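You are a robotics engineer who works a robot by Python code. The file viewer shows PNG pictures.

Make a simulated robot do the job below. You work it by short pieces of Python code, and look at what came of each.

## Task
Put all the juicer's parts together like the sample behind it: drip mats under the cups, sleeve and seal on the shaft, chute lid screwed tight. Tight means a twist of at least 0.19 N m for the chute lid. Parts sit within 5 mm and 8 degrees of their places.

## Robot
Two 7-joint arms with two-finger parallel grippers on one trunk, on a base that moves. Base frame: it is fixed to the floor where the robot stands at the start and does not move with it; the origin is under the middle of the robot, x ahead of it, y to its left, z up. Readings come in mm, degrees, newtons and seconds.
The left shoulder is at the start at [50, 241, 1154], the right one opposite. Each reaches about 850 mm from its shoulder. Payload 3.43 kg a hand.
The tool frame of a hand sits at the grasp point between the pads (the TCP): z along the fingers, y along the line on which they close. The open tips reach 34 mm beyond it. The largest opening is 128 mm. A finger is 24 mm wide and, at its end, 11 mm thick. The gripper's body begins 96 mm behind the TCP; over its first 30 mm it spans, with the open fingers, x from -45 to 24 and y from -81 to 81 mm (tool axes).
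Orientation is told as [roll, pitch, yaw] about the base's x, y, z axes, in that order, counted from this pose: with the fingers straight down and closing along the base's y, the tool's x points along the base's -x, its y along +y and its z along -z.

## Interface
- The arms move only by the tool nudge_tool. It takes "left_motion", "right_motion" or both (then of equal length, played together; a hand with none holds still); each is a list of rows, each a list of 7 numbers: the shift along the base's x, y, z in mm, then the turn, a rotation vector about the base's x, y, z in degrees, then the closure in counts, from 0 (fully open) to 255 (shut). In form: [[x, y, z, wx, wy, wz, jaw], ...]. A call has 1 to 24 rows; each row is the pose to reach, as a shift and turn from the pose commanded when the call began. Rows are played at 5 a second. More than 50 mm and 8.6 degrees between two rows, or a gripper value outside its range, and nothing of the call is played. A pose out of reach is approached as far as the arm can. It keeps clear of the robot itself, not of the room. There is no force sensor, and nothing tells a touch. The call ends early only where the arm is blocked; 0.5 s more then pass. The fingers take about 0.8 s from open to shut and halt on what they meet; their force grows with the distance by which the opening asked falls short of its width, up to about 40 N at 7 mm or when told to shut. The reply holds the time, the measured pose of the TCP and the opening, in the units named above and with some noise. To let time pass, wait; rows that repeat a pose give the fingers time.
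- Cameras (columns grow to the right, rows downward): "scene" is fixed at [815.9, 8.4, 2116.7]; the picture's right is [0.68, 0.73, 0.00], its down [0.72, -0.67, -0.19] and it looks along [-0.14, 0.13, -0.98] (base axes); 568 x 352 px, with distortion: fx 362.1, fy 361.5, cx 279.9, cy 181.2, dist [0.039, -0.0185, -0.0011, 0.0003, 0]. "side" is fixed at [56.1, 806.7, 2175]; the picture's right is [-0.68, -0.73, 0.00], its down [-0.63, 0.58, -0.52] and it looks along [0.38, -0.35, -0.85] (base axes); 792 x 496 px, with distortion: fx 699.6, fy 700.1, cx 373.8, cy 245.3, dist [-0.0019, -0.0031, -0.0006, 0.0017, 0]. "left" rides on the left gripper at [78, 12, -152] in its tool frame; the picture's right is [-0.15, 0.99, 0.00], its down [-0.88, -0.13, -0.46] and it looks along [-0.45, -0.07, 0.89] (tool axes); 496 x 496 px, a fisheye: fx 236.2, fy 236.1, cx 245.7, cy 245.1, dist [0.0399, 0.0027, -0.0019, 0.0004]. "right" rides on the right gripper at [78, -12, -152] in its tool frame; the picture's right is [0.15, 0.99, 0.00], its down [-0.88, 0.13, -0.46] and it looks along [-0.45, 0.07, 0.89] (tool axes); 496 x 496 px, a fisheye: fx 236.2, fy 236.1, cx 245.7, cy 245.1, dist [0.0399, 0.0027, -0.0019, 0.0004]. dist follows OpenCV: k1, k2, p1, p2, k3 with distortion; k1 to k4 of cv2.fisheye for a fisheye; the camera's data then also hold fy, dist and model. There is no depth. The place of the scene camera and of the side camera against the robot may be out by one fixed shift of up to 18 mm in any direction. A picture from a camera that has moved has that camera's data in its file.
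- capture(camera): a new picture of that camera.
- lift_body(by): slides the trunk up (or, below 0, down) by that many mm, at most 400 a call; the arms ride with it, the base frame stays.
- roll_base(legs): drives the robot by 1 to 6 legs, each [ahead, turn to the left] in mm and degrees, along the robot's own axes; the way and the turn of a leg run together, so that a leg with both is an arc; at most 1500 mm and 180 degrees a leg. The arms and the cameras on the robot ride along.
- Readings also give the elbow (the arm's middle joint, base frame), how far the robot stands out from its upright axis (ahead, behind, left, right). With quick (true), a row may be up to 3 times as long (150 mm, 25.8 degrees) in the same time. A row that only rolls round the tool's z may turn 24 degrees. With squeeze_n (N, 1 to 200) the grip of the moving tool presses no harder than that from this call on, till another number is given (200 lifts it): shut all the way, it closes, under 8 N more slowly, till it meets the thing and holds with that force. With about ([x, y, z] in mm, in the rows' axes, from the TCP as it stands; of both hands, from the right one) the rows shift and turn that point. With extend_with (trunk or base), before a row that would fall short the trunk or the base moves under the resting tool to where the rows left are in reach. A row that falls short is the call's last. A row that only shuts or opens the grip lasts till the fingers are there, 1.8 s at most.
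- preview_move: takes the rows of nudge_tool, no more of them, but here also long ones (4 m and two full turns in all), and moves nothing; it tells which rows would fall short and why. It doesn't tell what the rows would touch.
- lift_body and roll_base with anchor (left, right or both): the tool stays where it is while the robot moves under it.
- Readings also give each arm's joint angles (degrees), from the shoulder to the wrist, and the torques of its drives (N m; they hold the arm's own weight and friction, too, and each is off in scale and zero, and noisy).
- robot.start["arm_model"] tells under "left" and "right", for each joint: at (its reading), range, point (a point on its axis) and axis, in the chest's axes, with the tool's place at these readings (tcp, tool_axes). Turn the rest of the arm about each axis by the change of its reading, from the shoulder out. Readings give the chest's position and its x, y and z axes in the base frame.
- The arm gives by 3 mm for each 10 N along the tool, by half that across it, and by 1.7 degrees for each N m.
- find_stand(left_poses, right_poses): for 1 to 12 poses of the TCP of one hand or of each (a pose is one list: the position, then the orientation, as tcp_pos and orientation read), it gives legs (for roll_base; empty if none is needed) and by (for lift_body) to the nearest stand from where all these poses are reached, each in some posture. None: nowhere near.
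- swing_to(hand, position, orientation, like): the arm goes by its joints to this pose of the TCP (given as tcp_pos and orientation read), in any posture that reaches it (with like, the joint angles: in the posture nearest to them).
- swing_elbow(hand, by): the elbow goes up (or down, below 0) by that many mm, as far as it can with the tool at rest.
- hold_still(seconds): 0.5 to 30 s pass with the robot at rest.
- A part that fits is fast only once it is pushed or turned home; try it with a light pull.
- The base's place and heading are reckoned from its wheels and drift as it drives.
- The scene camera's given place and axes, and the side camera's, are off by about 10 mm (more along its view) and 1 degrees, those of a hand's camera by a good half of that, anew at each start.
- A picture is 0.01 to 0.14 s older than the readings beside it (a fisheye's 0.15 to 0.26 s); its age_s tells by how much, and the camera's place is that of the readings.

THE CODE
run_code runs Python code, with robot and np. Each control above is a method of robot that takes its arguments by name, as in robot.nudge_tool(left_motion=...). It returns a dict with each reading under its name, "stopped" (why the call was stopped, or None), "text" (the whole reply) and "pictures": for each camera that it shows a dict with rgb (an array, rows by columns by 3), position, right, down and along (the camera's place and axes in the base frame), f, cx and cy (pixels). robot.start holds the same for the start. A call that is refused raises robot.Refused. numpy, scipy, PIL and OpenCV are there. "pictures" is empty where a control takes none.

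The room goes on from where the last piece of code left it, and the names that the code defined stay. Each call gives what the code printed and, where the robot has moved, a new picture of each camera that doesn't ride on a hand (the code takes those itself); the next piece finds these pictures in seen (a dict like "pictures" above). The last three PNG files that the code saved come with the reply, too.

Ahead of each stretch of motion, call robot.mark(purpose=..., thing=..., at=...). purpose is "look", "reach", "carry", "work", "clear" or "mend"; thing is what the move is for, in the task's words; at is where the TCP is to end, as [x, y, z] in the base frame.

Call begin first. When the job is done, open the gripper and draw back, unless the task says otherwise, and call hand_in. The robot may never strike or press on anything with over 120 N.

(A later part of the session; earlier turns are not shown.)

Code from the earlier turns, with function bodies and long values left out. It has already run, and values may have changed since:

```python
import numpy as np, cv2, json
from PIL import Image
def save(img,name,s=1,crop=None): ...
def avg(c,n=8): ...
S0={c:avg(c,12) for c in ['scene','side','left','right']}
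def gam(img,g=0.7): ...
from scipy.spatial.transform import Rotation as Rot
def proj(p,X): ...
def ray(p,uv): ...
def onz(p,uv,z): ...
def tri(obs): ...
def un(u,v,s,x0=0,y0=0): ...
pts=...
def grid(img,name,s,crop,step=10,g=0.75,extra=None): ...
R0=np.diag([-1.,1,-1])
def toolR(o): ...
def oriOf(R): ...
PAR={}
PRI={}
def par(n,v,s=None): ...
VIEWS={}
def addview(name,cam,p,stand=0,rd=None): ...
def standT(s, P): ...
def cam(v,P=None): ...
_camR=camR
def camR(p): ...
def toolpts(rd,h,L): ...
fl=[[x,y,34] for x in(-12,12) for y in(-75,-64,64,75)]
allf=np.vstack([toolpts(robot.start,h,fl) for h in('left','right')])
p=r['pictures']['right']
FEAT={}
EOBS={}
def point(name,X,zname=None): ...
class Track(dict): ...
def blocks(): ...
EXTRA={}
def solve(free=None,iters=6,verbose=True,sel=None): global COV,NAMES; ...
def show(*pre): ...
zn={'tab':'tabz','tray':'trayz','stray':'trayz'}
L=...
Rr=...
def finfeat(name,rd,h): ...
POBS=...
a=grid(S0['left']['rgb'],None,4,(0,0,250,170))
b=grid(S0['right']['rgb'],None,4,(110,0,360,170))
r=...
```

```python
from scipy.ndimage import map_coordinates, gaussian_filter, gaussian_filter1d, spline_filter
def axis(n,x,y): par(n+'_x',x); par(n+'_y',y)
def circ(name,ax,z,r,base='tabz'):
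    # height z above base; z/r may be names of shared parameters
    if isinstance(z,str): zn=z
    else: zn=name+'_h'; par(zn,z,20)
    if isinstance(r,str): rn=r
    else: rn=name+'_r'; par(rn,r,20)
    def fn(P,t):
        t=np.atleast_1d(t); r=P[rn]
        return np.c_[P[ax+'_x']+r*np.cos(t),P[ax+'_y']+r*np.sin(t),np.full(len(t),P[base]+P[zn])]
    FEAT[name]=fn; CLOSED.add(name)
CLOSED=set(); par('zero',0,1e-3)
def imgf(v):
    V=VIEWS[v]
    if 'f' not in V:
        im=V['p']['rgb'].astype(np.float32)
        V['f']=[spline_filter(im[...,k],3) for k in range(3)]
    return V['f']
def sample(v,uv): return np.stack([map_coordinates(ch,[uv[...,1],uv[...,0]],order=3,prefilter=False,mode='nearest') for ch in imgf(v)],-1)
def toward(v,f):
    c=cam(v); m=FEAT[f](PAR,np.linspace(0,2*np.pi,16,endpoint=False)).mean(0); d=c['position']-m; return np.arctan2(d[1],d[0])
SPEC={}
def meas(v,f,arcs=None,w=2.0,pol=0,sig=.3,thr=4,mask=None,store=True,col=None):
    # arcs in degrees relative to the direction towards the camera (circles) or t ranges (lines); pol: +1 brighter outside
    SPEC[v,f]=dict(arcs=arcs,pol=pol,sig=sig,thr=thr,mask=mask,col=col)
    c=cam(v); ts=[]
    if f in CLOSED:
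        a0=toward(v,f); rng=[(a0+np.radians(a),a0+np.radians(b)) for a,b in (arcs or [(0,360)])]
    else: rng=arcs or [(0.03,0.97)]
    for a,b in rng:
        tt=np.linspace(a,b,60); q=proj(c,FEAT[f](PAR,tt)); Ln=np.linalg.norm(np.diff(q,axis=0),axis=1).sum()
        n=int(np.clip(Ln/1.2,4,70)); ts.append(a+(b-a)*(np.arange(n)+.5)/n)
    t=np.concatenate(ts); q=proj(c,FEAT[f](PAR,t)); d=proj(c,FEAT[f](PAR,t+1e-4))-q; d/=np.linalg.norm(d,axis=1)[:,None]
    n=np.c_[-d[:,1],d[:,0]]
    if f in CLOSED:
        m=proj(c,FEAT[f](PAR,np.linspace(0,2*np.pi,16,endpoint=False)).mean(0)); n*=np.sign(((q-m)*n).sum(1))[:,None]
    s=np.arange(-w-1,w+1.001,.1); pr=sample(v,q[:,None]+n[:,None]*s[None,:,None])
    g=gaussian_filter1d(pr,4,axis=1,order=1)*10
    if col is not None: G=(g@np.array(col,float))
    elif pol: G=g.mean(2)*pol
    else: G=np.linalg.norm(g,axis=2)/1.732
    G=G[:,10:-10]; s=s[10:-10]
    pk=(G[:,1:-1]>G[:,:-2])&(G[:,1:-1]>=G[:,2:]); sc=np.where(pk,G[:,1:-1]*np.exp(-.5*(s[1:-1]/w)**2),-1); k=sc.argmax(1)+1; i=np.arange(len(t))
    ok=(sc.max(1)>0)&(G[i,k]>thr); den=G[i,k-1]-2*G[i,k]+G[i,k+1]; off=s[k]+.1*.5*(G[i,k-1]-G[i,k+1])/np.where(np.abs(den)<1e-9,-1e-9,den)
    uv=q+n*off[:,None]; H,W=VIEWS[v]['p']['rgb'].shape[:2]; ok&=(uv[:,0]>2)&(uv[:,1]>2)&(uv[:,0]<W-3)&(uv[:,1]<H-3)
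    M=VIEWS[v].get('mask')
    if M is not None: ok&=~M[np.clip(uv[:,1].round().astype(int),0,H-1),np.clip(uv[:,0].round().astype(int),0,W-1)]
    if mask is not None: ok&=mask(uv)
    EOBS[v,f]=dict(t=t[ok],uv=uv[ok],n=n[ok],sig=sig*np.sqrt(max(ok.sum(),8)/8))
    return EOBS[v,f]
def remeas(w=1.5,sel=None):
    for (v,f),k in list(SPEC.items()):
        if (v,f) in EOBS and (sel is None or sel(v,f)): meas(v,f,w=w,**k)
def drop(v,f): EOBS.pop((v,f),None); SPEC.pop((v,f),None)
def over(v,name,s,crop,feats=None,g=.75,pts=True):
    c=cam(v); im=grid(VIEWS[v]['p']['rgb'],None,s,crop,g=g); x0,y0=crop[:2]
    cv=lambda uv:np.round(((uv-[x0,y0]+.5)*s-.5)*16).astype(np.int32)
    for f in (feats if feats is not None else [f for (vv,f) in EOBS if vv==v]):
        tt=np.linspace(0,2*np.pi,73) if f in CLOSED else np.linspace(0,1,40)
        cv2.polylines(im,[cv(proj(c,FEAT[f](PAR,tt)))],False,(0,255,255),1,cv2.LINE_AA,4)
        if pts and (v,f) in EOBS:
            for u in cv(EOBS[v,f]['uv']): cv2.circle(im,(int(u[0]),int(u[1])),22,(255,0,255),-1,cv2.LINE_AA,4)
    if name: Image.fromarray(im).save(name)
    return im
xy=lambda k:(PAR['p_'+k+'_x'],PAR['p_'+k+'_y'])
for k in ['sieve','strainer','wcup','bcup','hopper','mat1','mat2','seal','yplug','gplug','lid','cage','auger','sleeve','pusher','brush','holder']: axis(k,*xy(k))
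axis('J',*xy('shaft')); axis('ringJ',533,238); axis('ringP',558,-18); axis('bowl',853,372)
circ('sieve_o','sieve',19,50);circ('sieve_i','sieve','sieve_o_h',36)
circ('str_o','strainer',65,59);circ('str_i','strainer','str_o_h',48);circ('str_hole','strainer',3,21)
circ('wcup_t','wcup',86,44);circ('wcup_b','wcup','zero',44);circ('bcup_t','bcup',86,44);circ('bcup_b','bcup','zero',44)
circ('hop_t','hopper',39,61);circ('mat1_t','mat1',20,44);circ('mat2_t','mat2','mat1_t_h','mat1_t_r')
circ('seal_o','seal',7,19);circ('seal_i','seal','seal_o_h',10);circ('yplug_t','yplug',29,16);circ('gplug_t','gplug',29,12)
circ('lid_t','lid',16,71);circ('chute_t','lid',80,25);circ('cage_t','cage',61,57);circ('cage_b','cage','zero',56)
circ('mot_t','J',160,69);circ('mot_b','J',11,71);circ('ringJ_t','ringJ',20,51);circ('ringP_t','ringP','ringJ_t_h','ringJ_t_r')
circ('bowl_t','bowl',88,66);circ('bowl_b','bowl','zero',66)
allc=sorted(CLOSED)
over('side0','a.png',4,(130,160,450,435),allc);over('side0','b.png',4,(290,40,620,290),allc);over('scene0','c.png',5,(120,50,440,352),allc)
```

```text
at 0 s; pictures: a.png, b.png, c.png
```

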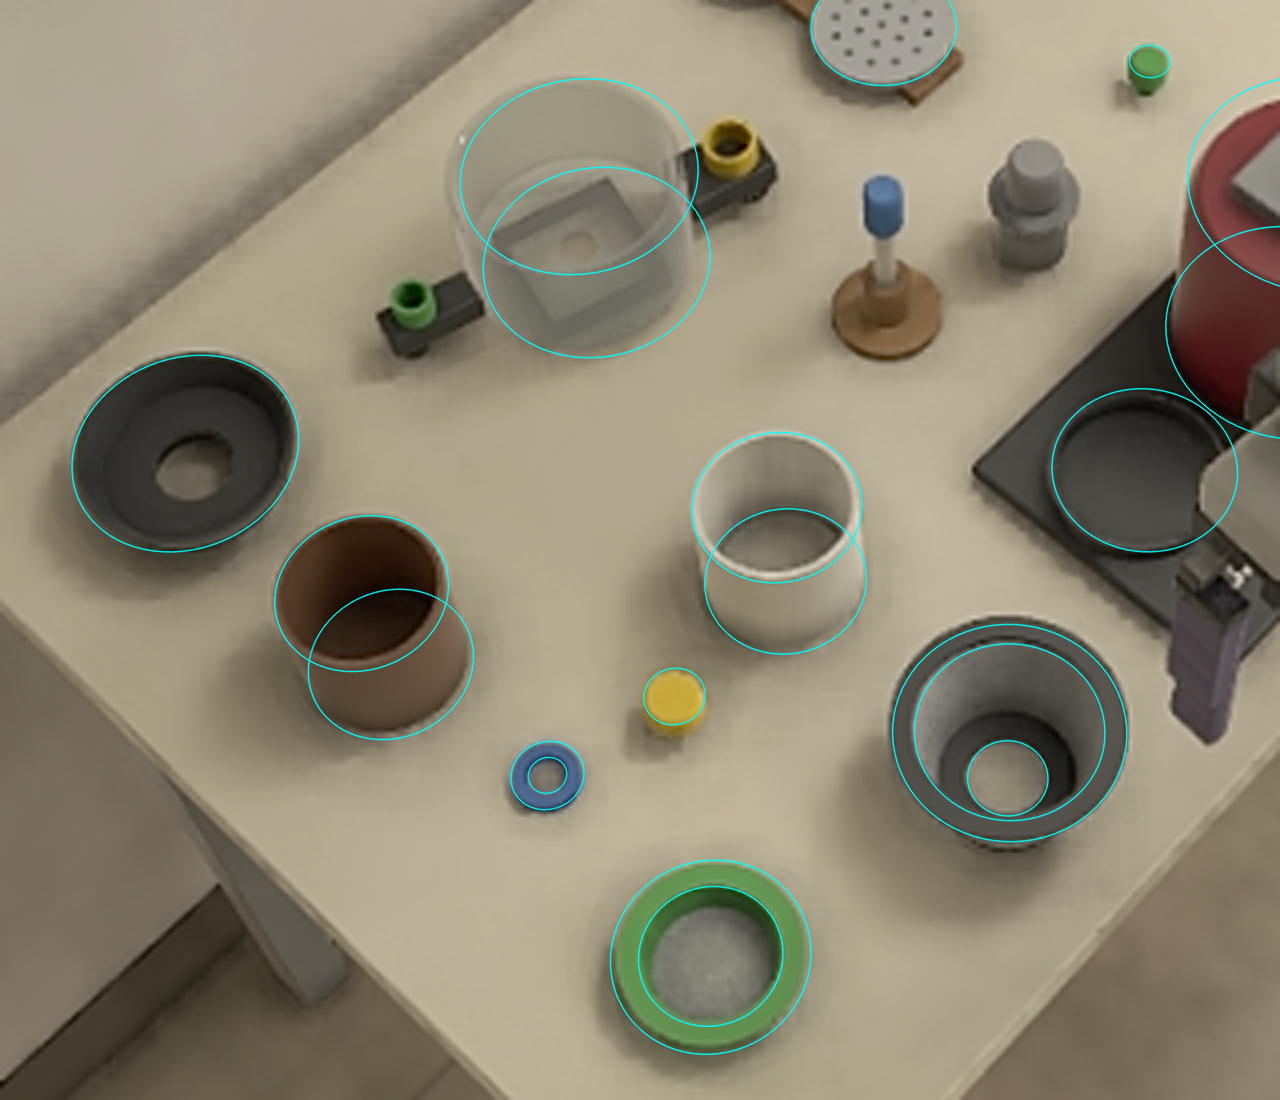

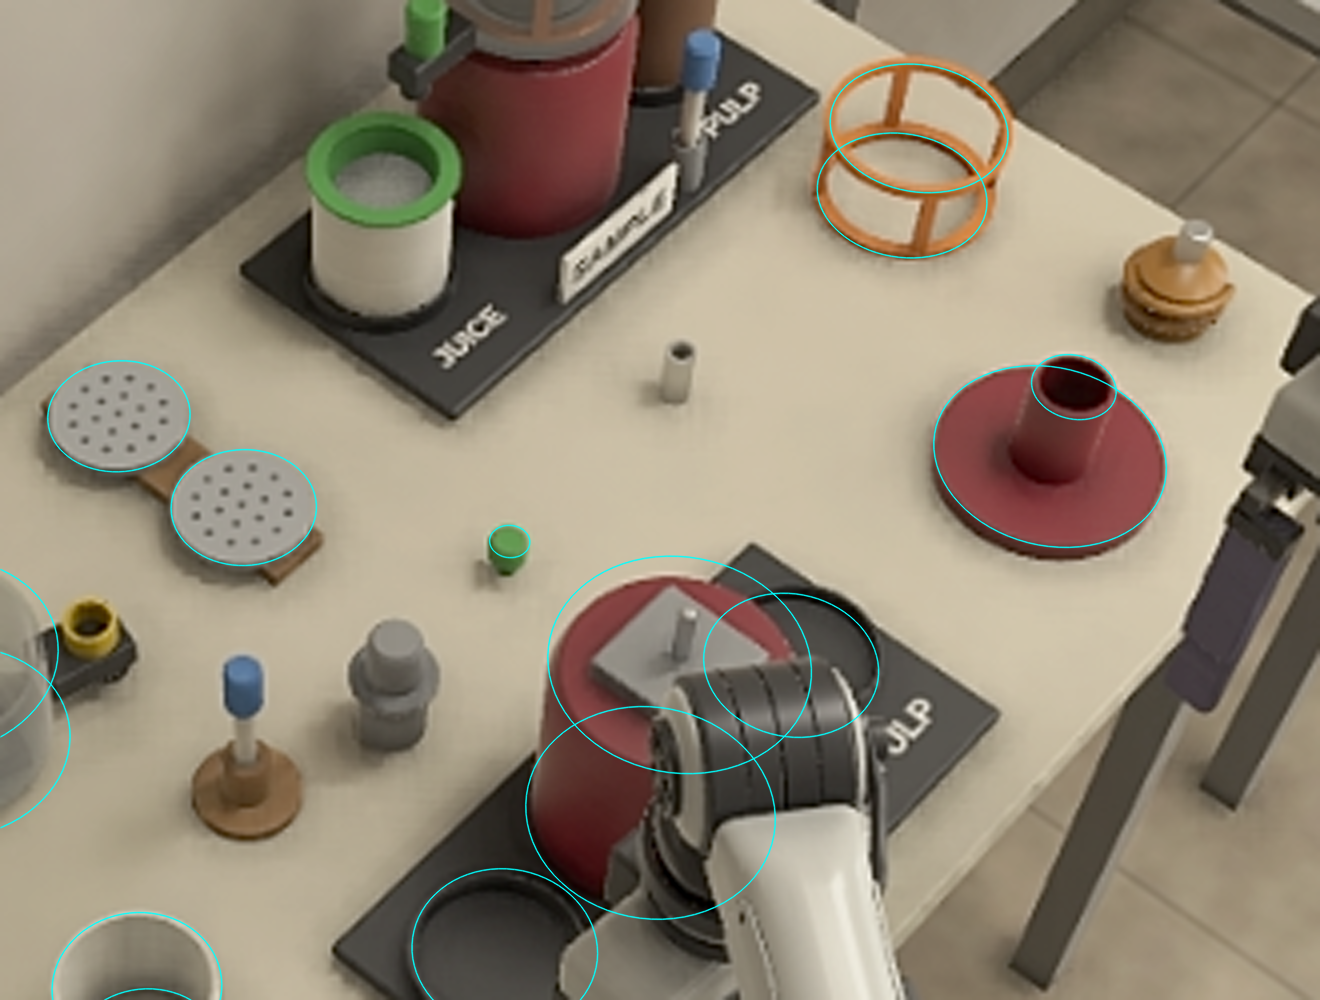

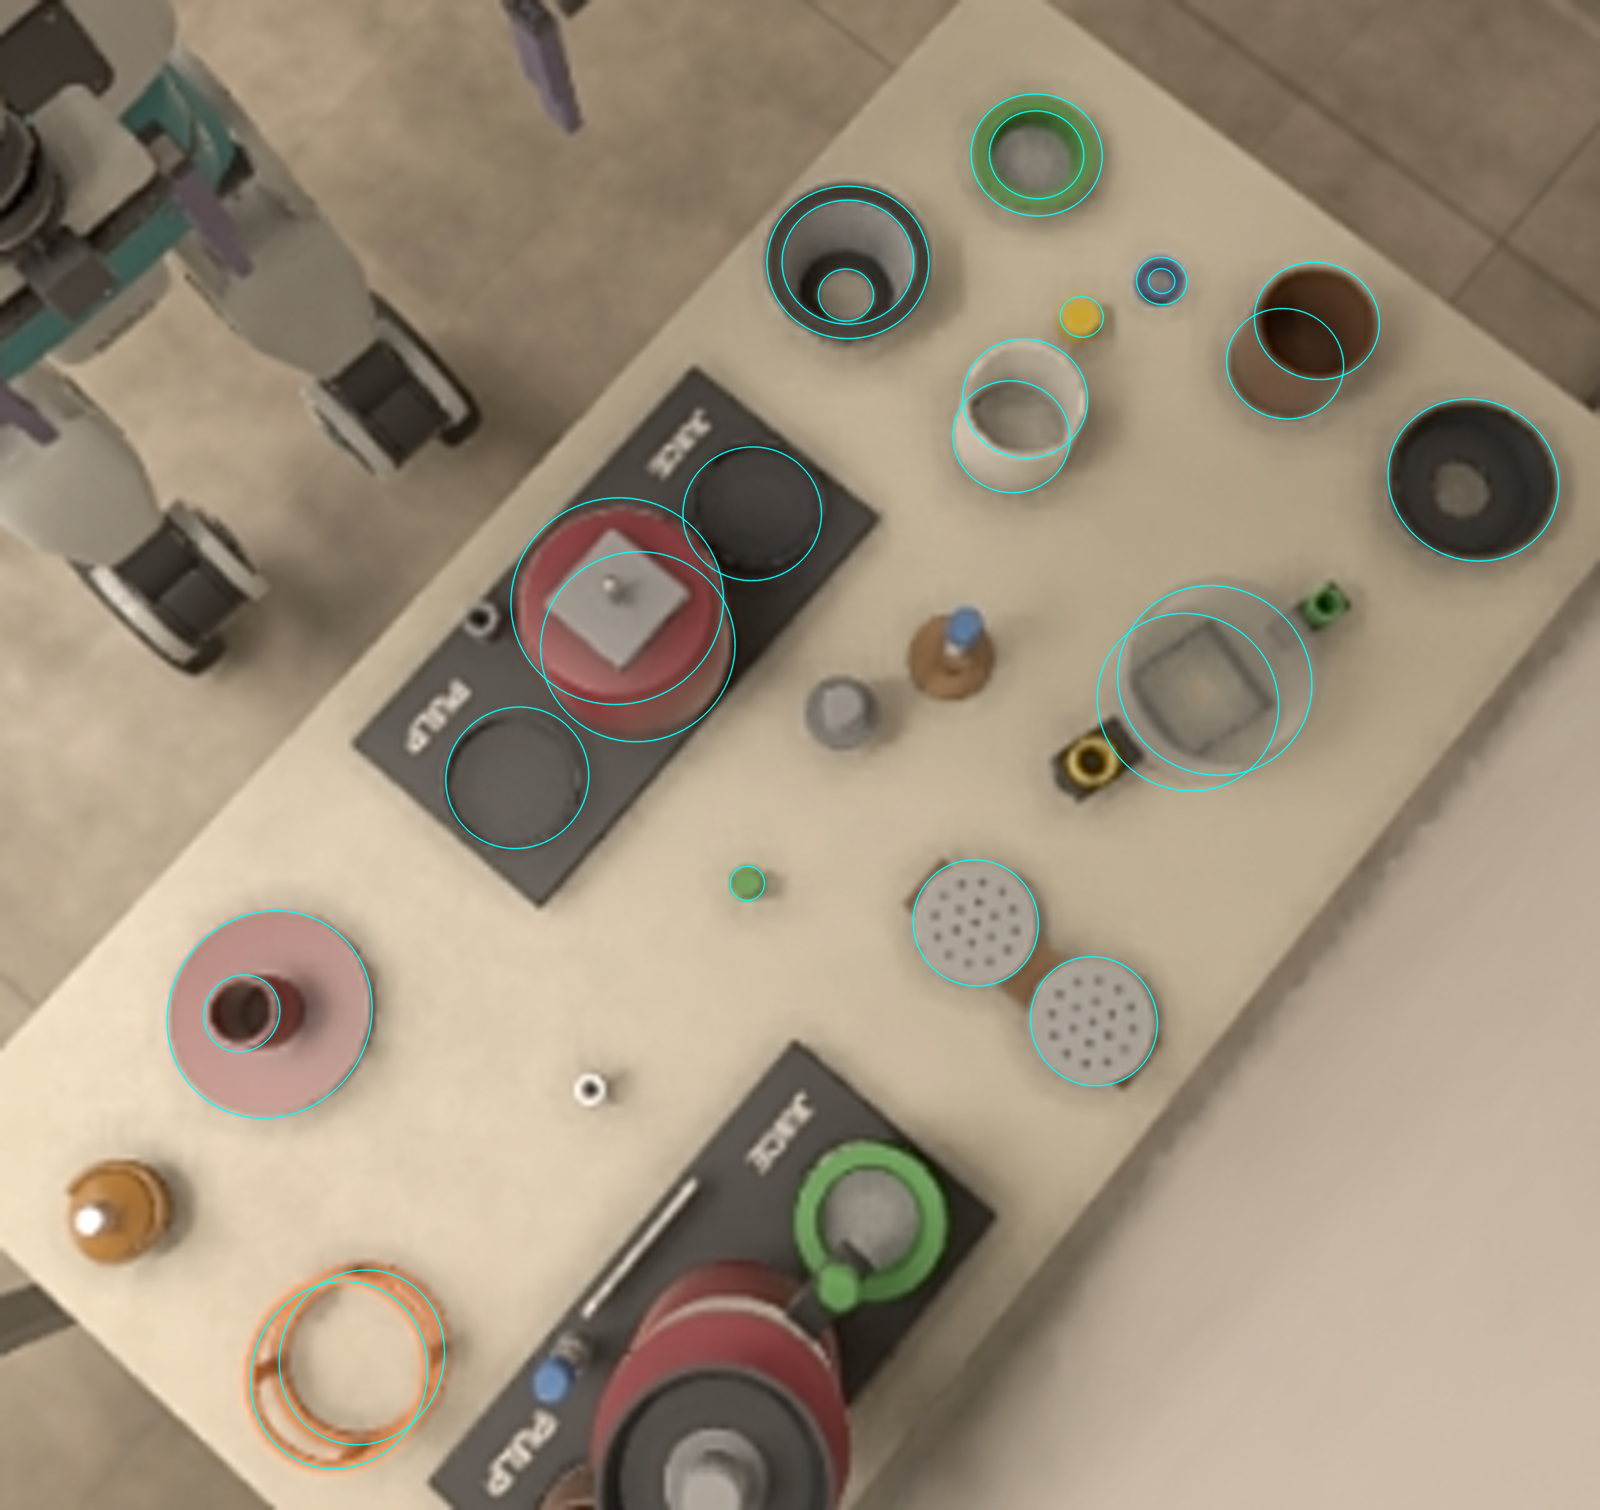

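```python
BODY={'left':np.array([(0,496),(30,420),(58,362),(76,324),(150,328),(250,321),(350,306),(415,289),(445,300),(470,345),(496,400),(496,496)]),
      'right':np.array([(0,496),(0,400),(20,340),(45,300),(66,284),(150,303),(250,319),(350,324),(403,322),(425,365),(470,420),(496,496)])}
def handmask(v,opening):
    V=VIEWS[v]; h=V['cam']; M=np.zeros((496,496),np.uint8); cv2.fillPoly(M,[BODY[h].astype(np.int32)],1)
    c=cam(v); A,b=standT(V['stand'],PAR)
    for sgn in(-1,1):
        for z0,z1,th in[(34,0,11),(0,-50,19),(-50,-100,24)]:
            L=[[x,sgn*(opening/2+y),z] for x in(-12.5,12.5) for y in(0,th) for z in np.linspace(z0,z1,4)]
            q=proj(c,toolpts(V['rd'],h,L)@A.T+b); cv2.fillConvexPoly(M,cv2.convexHull(q.astype(np.int32)),1)
    V['mask']=cv2.dilate(M,np.ones((7,7),np.uint8))>0
handmask('left0',128);handmask('right0',128)
M=np.zeros((496,496),np.uint8); cv2.fillPoly(M,[np.array([(415,248),(430,245),(496,290),(496,330),(412,268)])],1); VIEWS['right0']['mask']|=M>0
M=np.zeros((496,792),np.uint8); cv2.fillPoly(M,[np.array([(452,210),(470,203),(500,202),(512,215),(540,340),(560,400),(480,420),(440,350),(418,345),(420,300),(428,275),(450,255)])],1); VIEWS['side0']['mask']=M>0
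def rect(name,x,y,a,hu,hv,z,base='zero'):
    axis(name,x,y); par(name+'_a',a)
    for k,val in(('hu',hu),('hv',hv),('h',z)):
        if not isinstance(val,str): par(f'{name}_{k}',val,30)
    nm={k:(val if isinstance(val,str) else f'{name}_{k}') for k,val in(('hu',hu),('hv',hv),('h',z))}
    C={'n':((-1,-1),(-1,1)),'l':((-1,1),(1,1)),'f':((1,1),(1,-1)),'r':((1,-1),(-1,-1))}
    for s,(p0,p1) in C.items():
        def fn(P,t,p0=np.array(p0),p1=np.array(p1)):
            t=np.atleast_1d(t)[:,None]; q=(p0+(p1-p0)*t)*[P[nm['hu']],P[nm['hv']]]; a=np.radians(P[name+'_a'])
            return np.c_[P[name+'_x']+q[:,0]*np.cos(a)-q[:,1]*np.sin(a),P[name+'_y']+q[:,0]*np.sin(a)+q[:,1]*np.cos(a),np.full(len(q),P[base]+P[nm['h']])]
        FEAT[f'{name}_{s}']=fn
rect('tray',527.5,109,5.75,90,188,'trayz'); rect('stray',938,-181,5.75,'tray_hu','tray_hv','trayz'); rect('plate',545.6,110.2,5.75,35,35,160,'tabz')
PAR['mot_t_h']=152;PAR['mot_t_r']=65;PAR['mot_b_r']=68;PAR['bowl_x']=858;PAR['bowl_y']=378;PAR['bowl_t_h']=82;PAR['cage_t_r']=60;PAR['cage_b_r']=59;PAR['cage_x']=774;PAR['cage_y']=-363;PAR['ringP_y']=-20;PAR['ringJ_y']=240;PAR['ringJ_x']=533
far=[(100,260)];near=[(-80,80)]
def spec0(w):
  for v in['scene0','side0']:
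    meas(v,'sieve_o',None,w,1);meas(v,'sieve_i',far,w,1);meas(v,'str_o',far,w,1);meas(v,'str_i',near,w,-1);meas(v,'str_hole',near,w,-1)
    meas(v,'wcup_t',far,w,-1);meas(v,'bcup_t',far,w,1);meas(v,'bcup_b',near,w,1);meas(v,'hop_t',far,w,1)
    meas(v,'mat1_t',None,w,col=(.5,0,-.5),thr=2);meas(v,'mat2_t',None,w,col=(.5,0,-.5),thr=2)
    meas(v,'seal_o',far,w,1);meas(v,'seal_i',near,w,-1);meas(v,'yplug_t',far,w,col=(0,0,1));meas(v,'gplug_t',far,w,1)
    meas(v,'lid_t',[(100,260)] if v=='scene0' else [(90,140),(220,270)],w,1);meas(v,'cage_t',far,w,col=(0,0,1));meas(v,'cage_b',near,w,col=(0,0,1))
    meas(v,'mot_t',far,w,col=(-1,0,0) if v=='scene0' else (0,1,0),thr=3)
    for s in 'nlfr': meas(v,'plate_'+s,[(.15,.85)],w,col=None)
  meas('side0','wcup_b',near,w,0,thr=2); meas('scene0','wcup_b',near,w,0,thr=2)
  for v in['left0','right0']:
    meas(v,'sieve_o',far,w,1);meas(v,'str_o',far,w,1);meas(v,'str_i',near,w,-1);meas(v,'yplug_t',far,w,col=(0,0,1));meas(v,'lid_t',[(90,130),(230,270)],w,1)
    meas(v,'mot_b',near,w,col=(-1,.5,.5),thr=2)
  meas('left0','str_hole',near,w,-1);meas('left0','wcup_t',far,w,-1);meas('right0','seal_o',far,w,1);meas('right0','gplug_t',far,w,1);meas('left0','bcup_b',near,w,1)
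  for s in 'lfr': meas('right0','plate_'+s,[(.15,.85)],w)
spec0(2.5)
for v,f in[('scene0','tray_n'),('scene0','tray_l'),('side0','tray_r'),('left0','tray_f'),('right0','tray_r'),('scene0','tray_r'),('right0','tray_l'),('left0','tray_r'),('left0','tray_l')]:
    meas(v,f,{('scene0','tray_n'):[(.03,.3),(.75,.97)]}.get((v,f)),2)
meas('right0','tray_f',[(.72,.97)],2);meas('side0','tray_f',[(.03,.28)],2);meas('side0','stray_r',[(.7,.97)],2);meas('scene0','stray_f',[(.03,.25)],2)
solve(); remeas(1.5); solve(); remeas(1.2); solve()
show('scene_','side_','left_','right_','tabz','tray','stray','plate','J_','mot','sieve','str_','strainer','wcup','bcup','hop','mat','seal','yplug','gplug','lid','cage')
over('side0','a.png',4,(130,100,520,435));over('scene0','b.png',5,(120,50,440,352))
Image.fromarray(np.vstack([over('left0',None,4,(0,190,420,350)),over('right0',None,4,(50,200,470,340))])).save('c.png')
```

```text
{'scene0': 0.22, 'side0': 0.23, 'left0': 0.2, 'right0': 0.25} step 0.012
{'scene0': 0.2, 'side0': 0.21, 'left0': 0.18, 'right0': 0.25} step 0.026
{'scene0': 0.2, 'side0': 0.2, 'left0': 0.18, 'right0': 0.24} step 0.011
scene_tx=6.9(3.0) scene_rx=-0.1(0.1) scene_ty=1.5(2.8) scene_ry=0.2(0.1) scene_tz=8.7(2.8) scene_rz=1.0(0.1)
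side_tx=0.0(2.7) side_rx=-0.0(0.1) side_ty=7.1(2.5) side_ry=-0.1(0.1) side_tz=3.6(3.0) side_rz=-1.0(0.1)
left_tx=0.8(0.5) left_rx=0.3(0.1) left_ty=-1.9(1.0) left_ry=0.1(0.1) left_tz=-0.5(1.7) left_rz=0.2(0.1)
right_tx=3.8(0.5) right_rx=0.3(0.1) right_ty=-1.2(1.0) right_ry=-0.0(0.1) right_tz=-4.8(1.7) right_rz=0.1(0.1)
tabz=798.7(2.3)
trayz=807.5(2.1) tray_x=527.6(1.1) tray_y=108.4(0.7) tray_a=5.7(0.2) tray_hu=92.2(0.4) tray_hv=190.4(0.4)
stray_x=941.1(2.7) stray_y=-181.0(2.2) stray_a=6.0(0.7)
plate_x=545.4(0.8) plate_y=109.9(0.6) plate_a=5.6(0.4) plate_hu=33.5(0.2) plate_hv=34.0(0.1) plate_h=161.7(1.0)
J_x=544.2(0.9) J_y=109.5(0.7)
mot_t_h=144.5(1.7) mot_t_r=65.5(0.6) mot_b_h=15.5(1.4) mot_b_r=68.2(0.5)
sieve_x=477.9(1.2) sieve_y=591.2(1.0) sieve_o_h=16.1(0.9) sieve_o_r=48.6(0.2) sieve_i_r=35.9(0.3)
str_o_h=67.6(1.0) str_o_r=59.8(0.3) str_i_r=48.8(0.2) str_hole_h=4.1(1.6) str_hole_r=21.8(0.4)
strainer_x=454.7(0.9) strainer_y=411.6(0.6)
wcup_x=621.3(1.2) wcup_y=423.4(0.9) wcup_t_h=85.3(1.7) wcup_t_r=43.0(0.6) wcup_b_r=42.5(0.3)
bcup_x=726.2(1.5) bcup_y=613.3(1.3) bcup_t_h=80.4(1.7) bcup_t_r=43.1(0.6) bcup_b_r=43.5(0.4)
hopper_x=882.9(1.9) hopper_y=626.9(1.6) hop_t_h=37.4(1.9) hop_t_r=59.9(0.7)
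mat1_x=860.9(1.6) mat1_y=145.3(1.3) mat2_x=965.1(1.8) mat2_y=155.7(1.5) mat1_t_h=12.3(1.0) mat1_t_r=44.7(0.2)
seal_x=614.3(1.4) seal_y=591.6(1.2) seal_o_h=2.9(1.1) seal_o_r=18.3(0.4) seal_i_r=10.0(0.4)
yplug_x=596.6(1.3) yplug_y=518.4(1.0) yplug_t_h=20.2(1.2) yplug_t_r=18.5(0.5)
gplug_x=728.0(1.4) gplug_y=48.1(1.2) gplug_t_h=25.3(2.2) gplug_t_r=11.8(0.6)
lid_x=560.4(1.5) lid_y=-255.2(1.4) lid_t_h=11.9(1.3) lid_t_r=70.3(0.4)
cage_x=776.6(1.9) cage_y=-361.9(1.9) cage_t_h=54.3(1.1) cage_t_r=62.0(0.6) cage_b_r=61.4(0.5)
at 0 s; pictures: a.png, b.png, c.png
```

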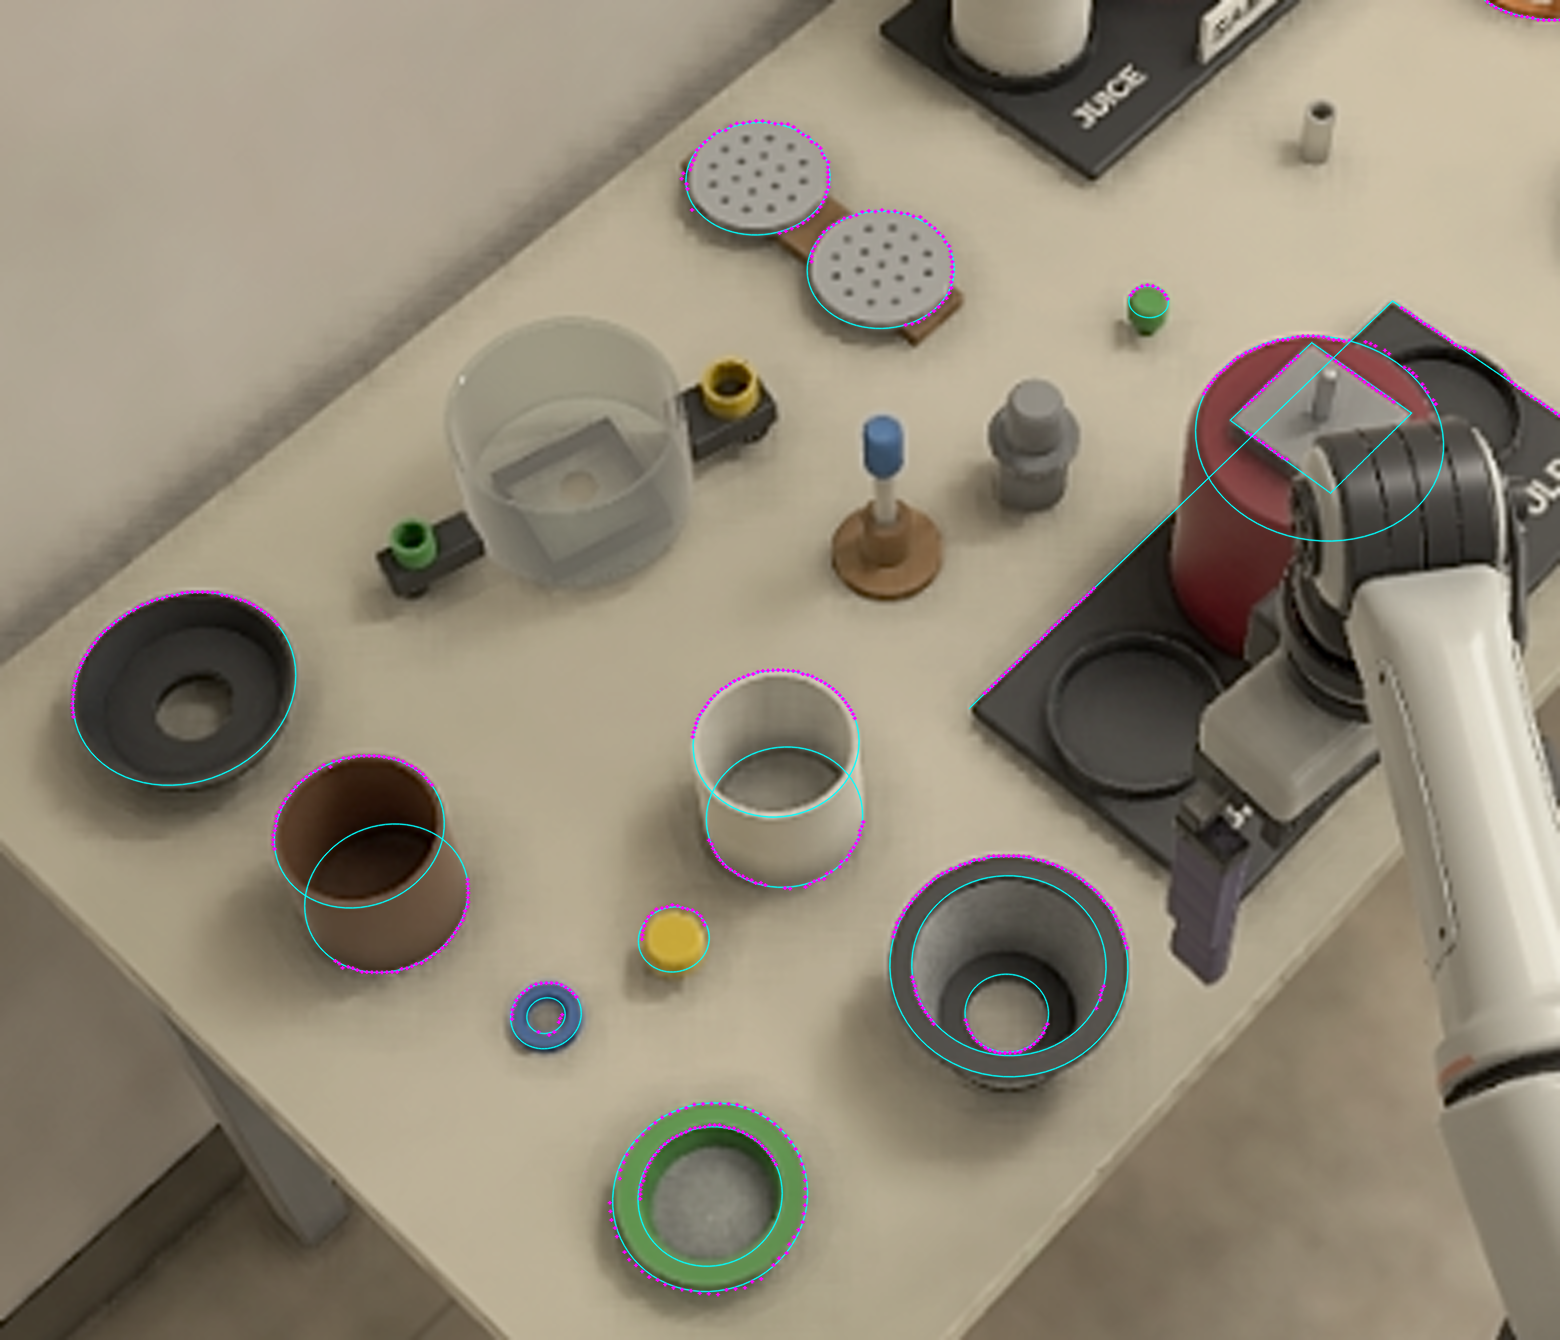

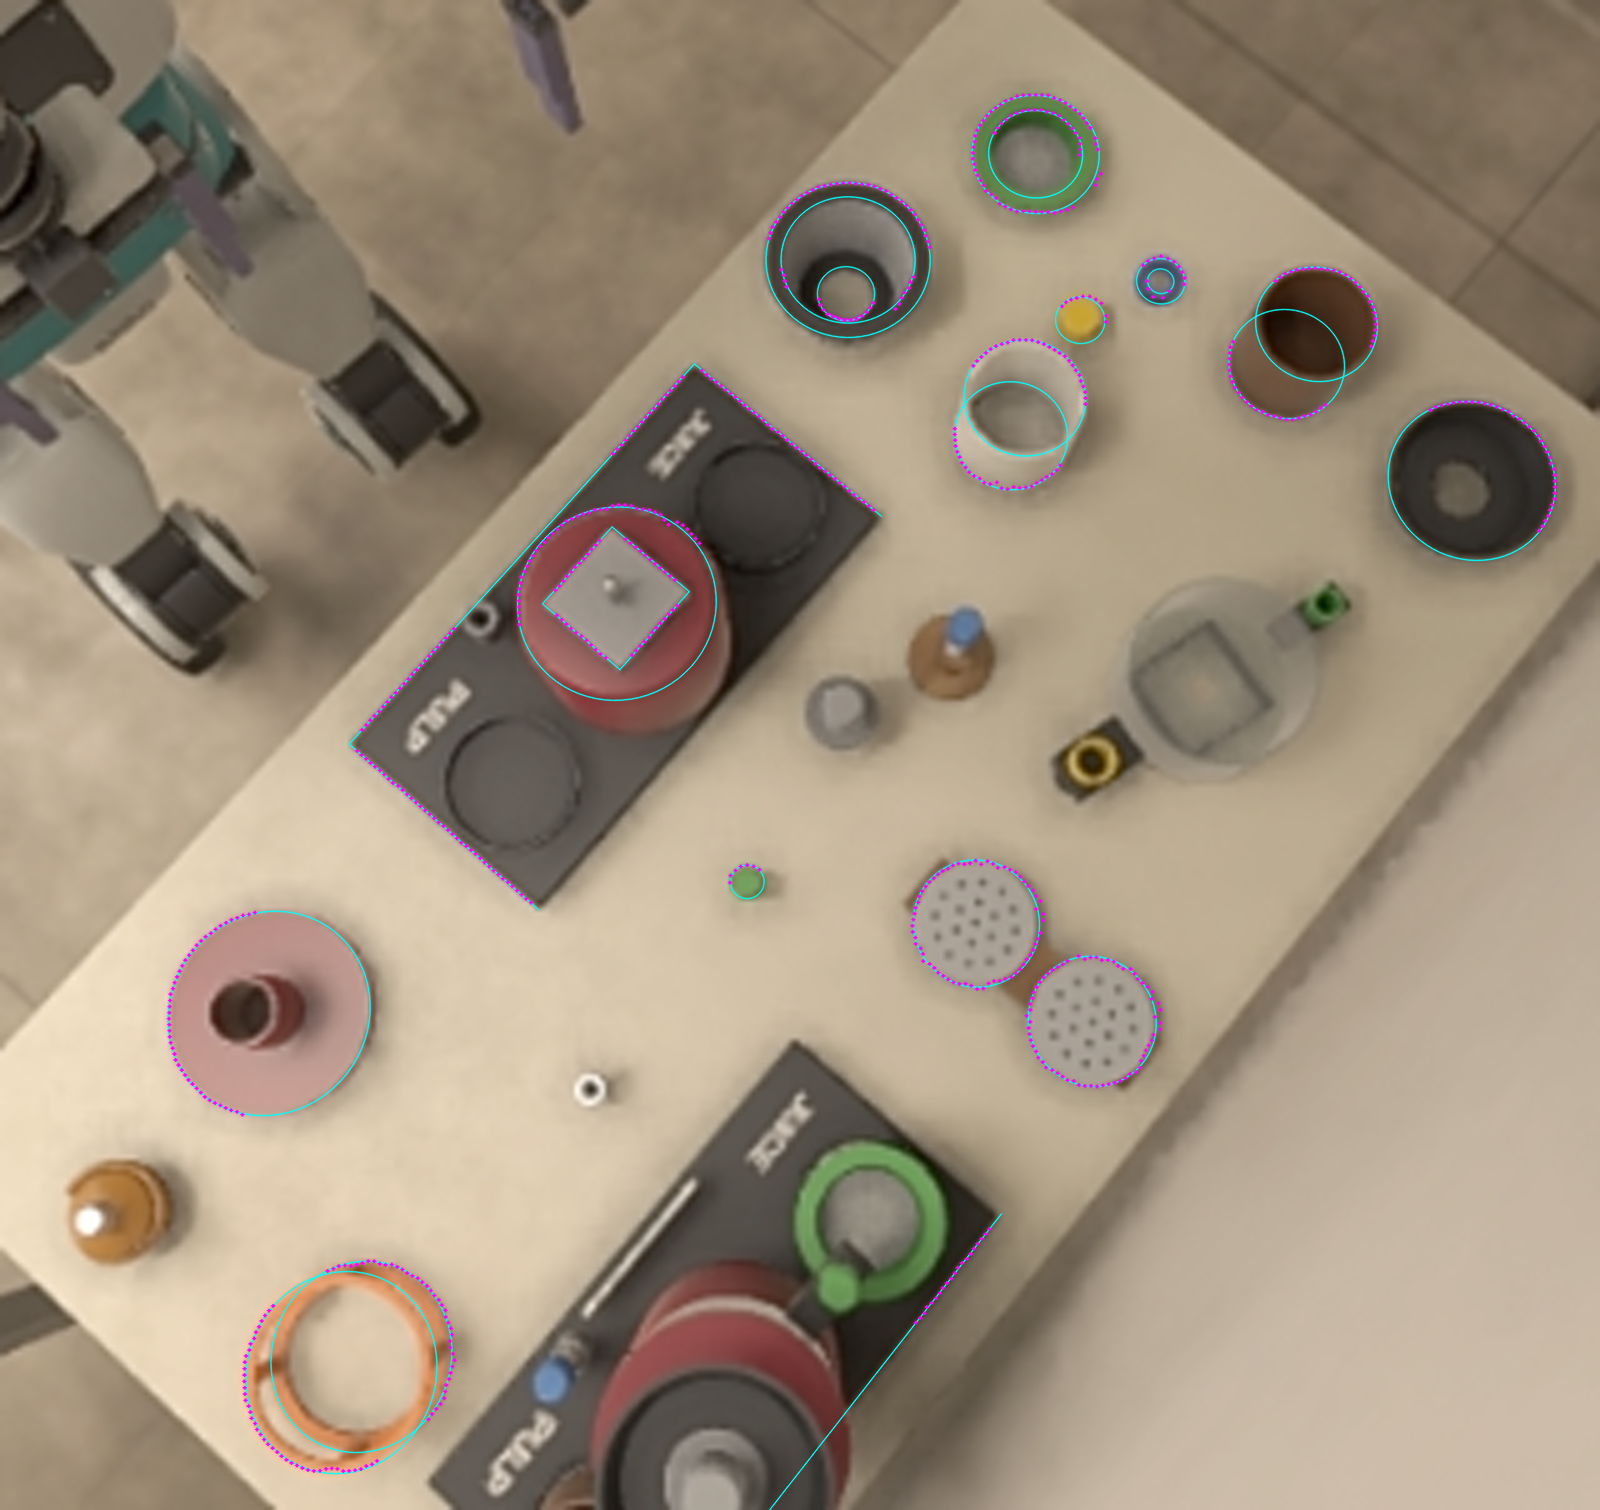

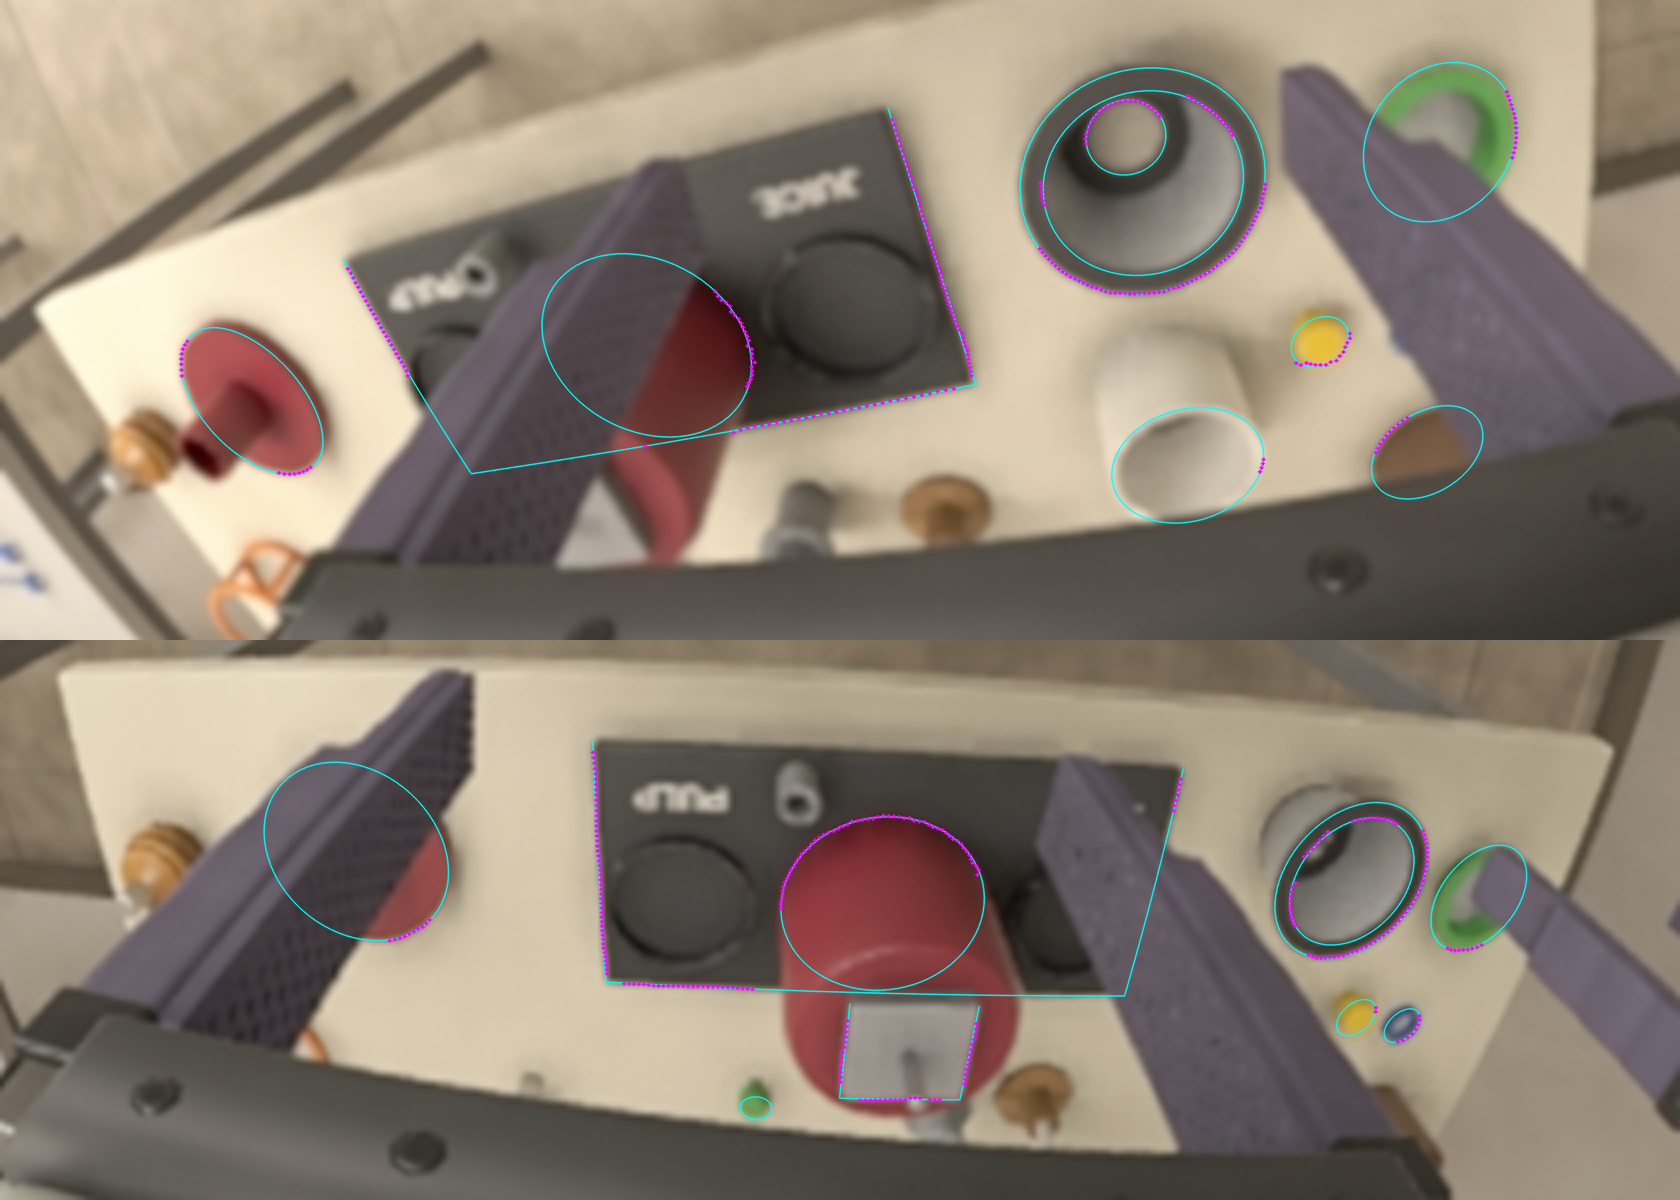

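```python
print(tri([(cam('scene0'),un(707,541,5)),(cam('right0'),un(775,360,4,110,0)),(cam('left0'),un(203,430,4))]))
print(tri([(cam('scene0'),un(588,610,5)),(cam('right0'),un(391,300,4,110,0))]))
AM=robot.start['arm_model']
def fk(h,q):
    m=AM[h]; R=np.eye(3); t=np.zeros(3); ax=[];pt=[]
    for i in range(7):
        a=np.array(m['axis'][i]);a=a/np.linalg.norm(a);p=np.array(m['point'][i])
        ax.append(R@a);pt.append(R@p+t)
        Ri=cv2.Rodrigues(a*np.radians(q[i]-m['at'][i]))[0]
        t=t+R@(p-Ri@p); R=R@Ri
    return R@np.array(m['tcp'])+t,R@np.array(m['tool_axes']).T,np.array(ax),np.array(pt)
def ik(h,p,R,q0,iters=150,center=.02):
    rg=np.array(AM[h]['range']); q=np.array(q0,float); mid=rg.mean(1); half=(rg[:,1]-rg[:,0])/2
    for it in range(iters):
        pp,RR,ax,pt=fk(h,q); e=np.r_[p-pp,cv2.Rodrigues(R@RR.T)[0].ravel()*200]
        J=np.vstack([np.cross(ax,pp-pt).T,ax.T*200])
        u=(q-mid)/half; W=np.diag(1/(1+30*np.abs(u)**10))
        Ji=W@J.T@np.linalg.inv(J@W@J.T+30*np.eye(6))
        dq=Ji@e+(np.eye(7)-Ji@J)@(-center*u**5*3)*(it<iters-25)
        dq=np.degrees(dq); dq*=min(1,10/np.abs(dq).max().clip(1e-9)); q=np.clip(q+dq,rg[:,0]+1,rg[:,1]-1)
    pp,RR,ax,pt=fk(h,q)
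    return q,np.linalg.norm(p-pp)+np.linalg.norm(cv2.Rodrigues(R@RR.T)[0])*200,pt
def Rz(a): return Rot.from_euler('z',a,degrees=True).as_matrix()
def Ry(a): return Rot.from_euler('y',a,degrees=True).as_matrix()
def Rx(a): return Rot.from_euler('x',a,degrees=True).as_matrix()
def handR(yaw,tilt=0,side=0): return Rz(yaw)@Ry(-tilt)@Rx(side)@R0
def toChest(p,R,st):
    A=Rz(st[2]); return A.T@(np.array(p,float)-[st[0],st[1],st[3]]),A.T@R
def test(h,p,R,st,q0=None):
    pc,Rc=toChest(p,R,st); best=None
    seeds=[q0] if q0 is not None else [AM[h]['at'],[60,60,0,80,0,60,0],[40,40,0,60,0,60,-90]]
    out=[]
    for s in seeds:
        q,e,pt=ik(h,pc,Rc,s); out.append((q,e,pt))
    return out
for st in[(205,20,5.75,1154)]:
  for n,h,p,R in[('mat2','left',(965-34*.64,156,812+34*.77),handR(-10,40)),('mat1','right',(850,140,840),handR(25,28)),('hopper','left',(840,600,850),handR(30,28)),('bowl','left',(800,370,880),handR(10,10)),('bcup','left',(726,613,880),handR(35,10)),
    ('sieve','left',(478,591,840),handR(6)),('str','left',(455,412,890),handR(6)),('Jlow','left',(545,110,1000),handR(6)),('Jhi','left',(545,110,1230),handR(6)),('JlowR','right',(545,110,1000),handR(6)),('JhiR','right',(545,110,1200),handR(6)),('cage','right',(776,-362,880),handR(6)),('auger','right',(592,-411,890),handR(6)),('holder','left',(462,40,930),handR(-60))]:
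    print(n,[(np.round(q).astype(int).tolist(),round(e,1)) for q,e,pt in test(h,p,R,st)])
```

```text
(array([132.28199994,  46.46854856, 930.45829019]), [array([ 7.3, -8.6]), array([-19.5,  -3.5]), array([-3.3,  4.3])])
(array([134.50830144, -78.70385447, 950.57114795]), [array([ 0.5, -0.2]), array([-0.9, -0.4])])
mat2 [([-65, 146, 46, 72, -114, 25, -107], np.float64(401.9)), ([64, 2, -53, 41, 35, -52, 17], np.float64(0.0)), ([63, 2, -49, 41, 33, -53, 16], np.float64(0.0))]
mat1 [([84, -4, -102, 49, -105, 54, -139], np.float64(0.0)), ([73, -4, -78, 49, 53, -65, 35], np.float64(0.0)), ([72, -4, -77, 49, 52, -65, 35], np.float64(0.0))]
hopper [([-65, 146, 14, 45, -32, 32, -164], np.float64(176.0)), ([61, 23, 1, 36, 8, -71, 5], np.float64(0.0)), ([100, 15, 146, 40, 27, 33, -171], np.float64(147.2))]
bowl [([-65, 146, 41, 66, -60, 55, -151], np.float64(102.4)), ([89, 36, -97, 64, -93, 75, -147], np.float64(0.0)), ([89, 36, -97, 64, -93, 75, -147], np.float64(0.0))]
bcup [([-65, 143, 10, 52, -29, 52, -167], np.float64(9.4)), ([87, 55, -94, 52, -92, 75, -153], np.float64(0.0)), ([87, 55, -94, 52, -92, 75, -153], np.float64(0.0))]
sieve [([49, 96, -67, 102, -90, 72, -171], np.float64(8.9)), ([46, 96, -64, 102, -89, 71, -171], np.float64(8.9)), ([48, 96, -66, 102, -89, 72, -171], np.float64(8.9))]
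str [([0, 106, -14, 135, -88, 69, -137], np.float64(0.0)), ([41, 94, -49, 135, -94, 82, -137], np.float64(0.0)), ([1, 105, -15, 135, -89, 70, -137], np.float64(0.0))]
Jlow [([-65, 146, 81, 116, -70, 82, -92], np.float64(75.7)), ([115, 25, -100, 115, -69, 81, -93], np.float64(0.0)), ([115, 25, -100, 115, -69, 81, -93], np.float64(0.0))]
Jhi [([-44, 146, 90, 90, -46, 105, -105], np.float64(117.5)), ([147, 18, -105, 87, -37, 99, -114], np.float64(0.0)), ([147, 18, -105, 87, -37, 99, -114], np.float64(0.0))]
JlowR [([114, 4, -98, 99, -67, 80, -89], np.float64(0.0)), ([114, 4, -98, 99, -67, 80, -89], np.float64(0.0)), ([114, 4, -98, 99, -67, 80, -89], np.float64(0.0))]
JhiR [([142, 1, -101, 76, -38, 95, -108], np.float64(0.0)), ([142, 1, -101, 76, -38, 95, -108], np.float64(0.0)), ([142, 1, -101, 76, -38, 95, -108], np.float64(0.0))]
cage [([88, 57, -93, 71, -89, 84, -166], np.float64(0.0)), ([88, 57, -93, 71, -89, 84, -166], np.float64(0.0)), ([88, 57, -93, 71, -89, 84, -166], np.float64(0.0))]
auger [([31, 95, -39, 113, -89, 81, -160], np.float64(0.0)), ([37, 94, -45, 113, -90, 82, -160], np.float64(0.0)), ([23, 96, -32, 113, -89, 80, -160], np.float64(0.0))]
holder [([-65, 146, 77, 129, -79, 70, -133], np.float64(193.8)), ([-21, 146, 44, 135, -28, 24, 171], np.float64(302.7)), ([-3, -22, -45, 122, -78, -114, -87], np.float64(350.2))]
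at 0 s; pictures: none, as the robot has not moved
```

```python
robot.mark(purpose='reach',thing='drip mats',at=[508,46,1191])
r=robot.roll_base(legs=[[205,5.8]])
print(r['text']); RD=r
S1={c:avg(c,4) for c in ['scene','side','left','right']}
save(np.hstack([gam(S1['left']['rgb']),gam(S1['right']['rgb'])]),'hands.png',2)
```

```text
clock: 2.0
left_tcp_pos: [511.1, 389.1, 1123.3]
left_orientation: [0.1, 0.0, 5.3]
left_opening: 128.0
left_joint angles: [-3.3, 121.7, 25.7, 113.2, -52.5, 94.8, -146.8]
left_joint torques: [5.9, 7.4, 4.95, -3.98, 0.06, 0.08, -0.07]
left_elbow: [240.0, 512.2, 1321.6]
right_tcp_pos: [512.3, 40.2, 1190.7]
right_orientation: [0.0, -0.1, 5.3]
right_opening: 127.8
right_joint angles: [114.5, 7.4, -63.6, 93.7, -61.0, 115.2, -81.3]
right_joint torques: [11.74, 2.59, 4.96, -2.06, -0.03, 0.1, 0.01]
right_elbow: [559.7, -223.9, 1291.9]
trunk travel left (down, up): [-325.0, 76.0]
robot x, y, heading: [210.5, 10.7, 5.3]
stands out: [392.0, 280.0, 575.0, 324.0]
chest position: [209.1, 8.5, 1153.8]
chest axes: [[0.9958, 0.0915, -0.0003], [-0.0915, 0.9958, -0.0001], [0.0003, 0.0001, 1.0]]
at 2 s; pictures: scene, side, hands.png
```

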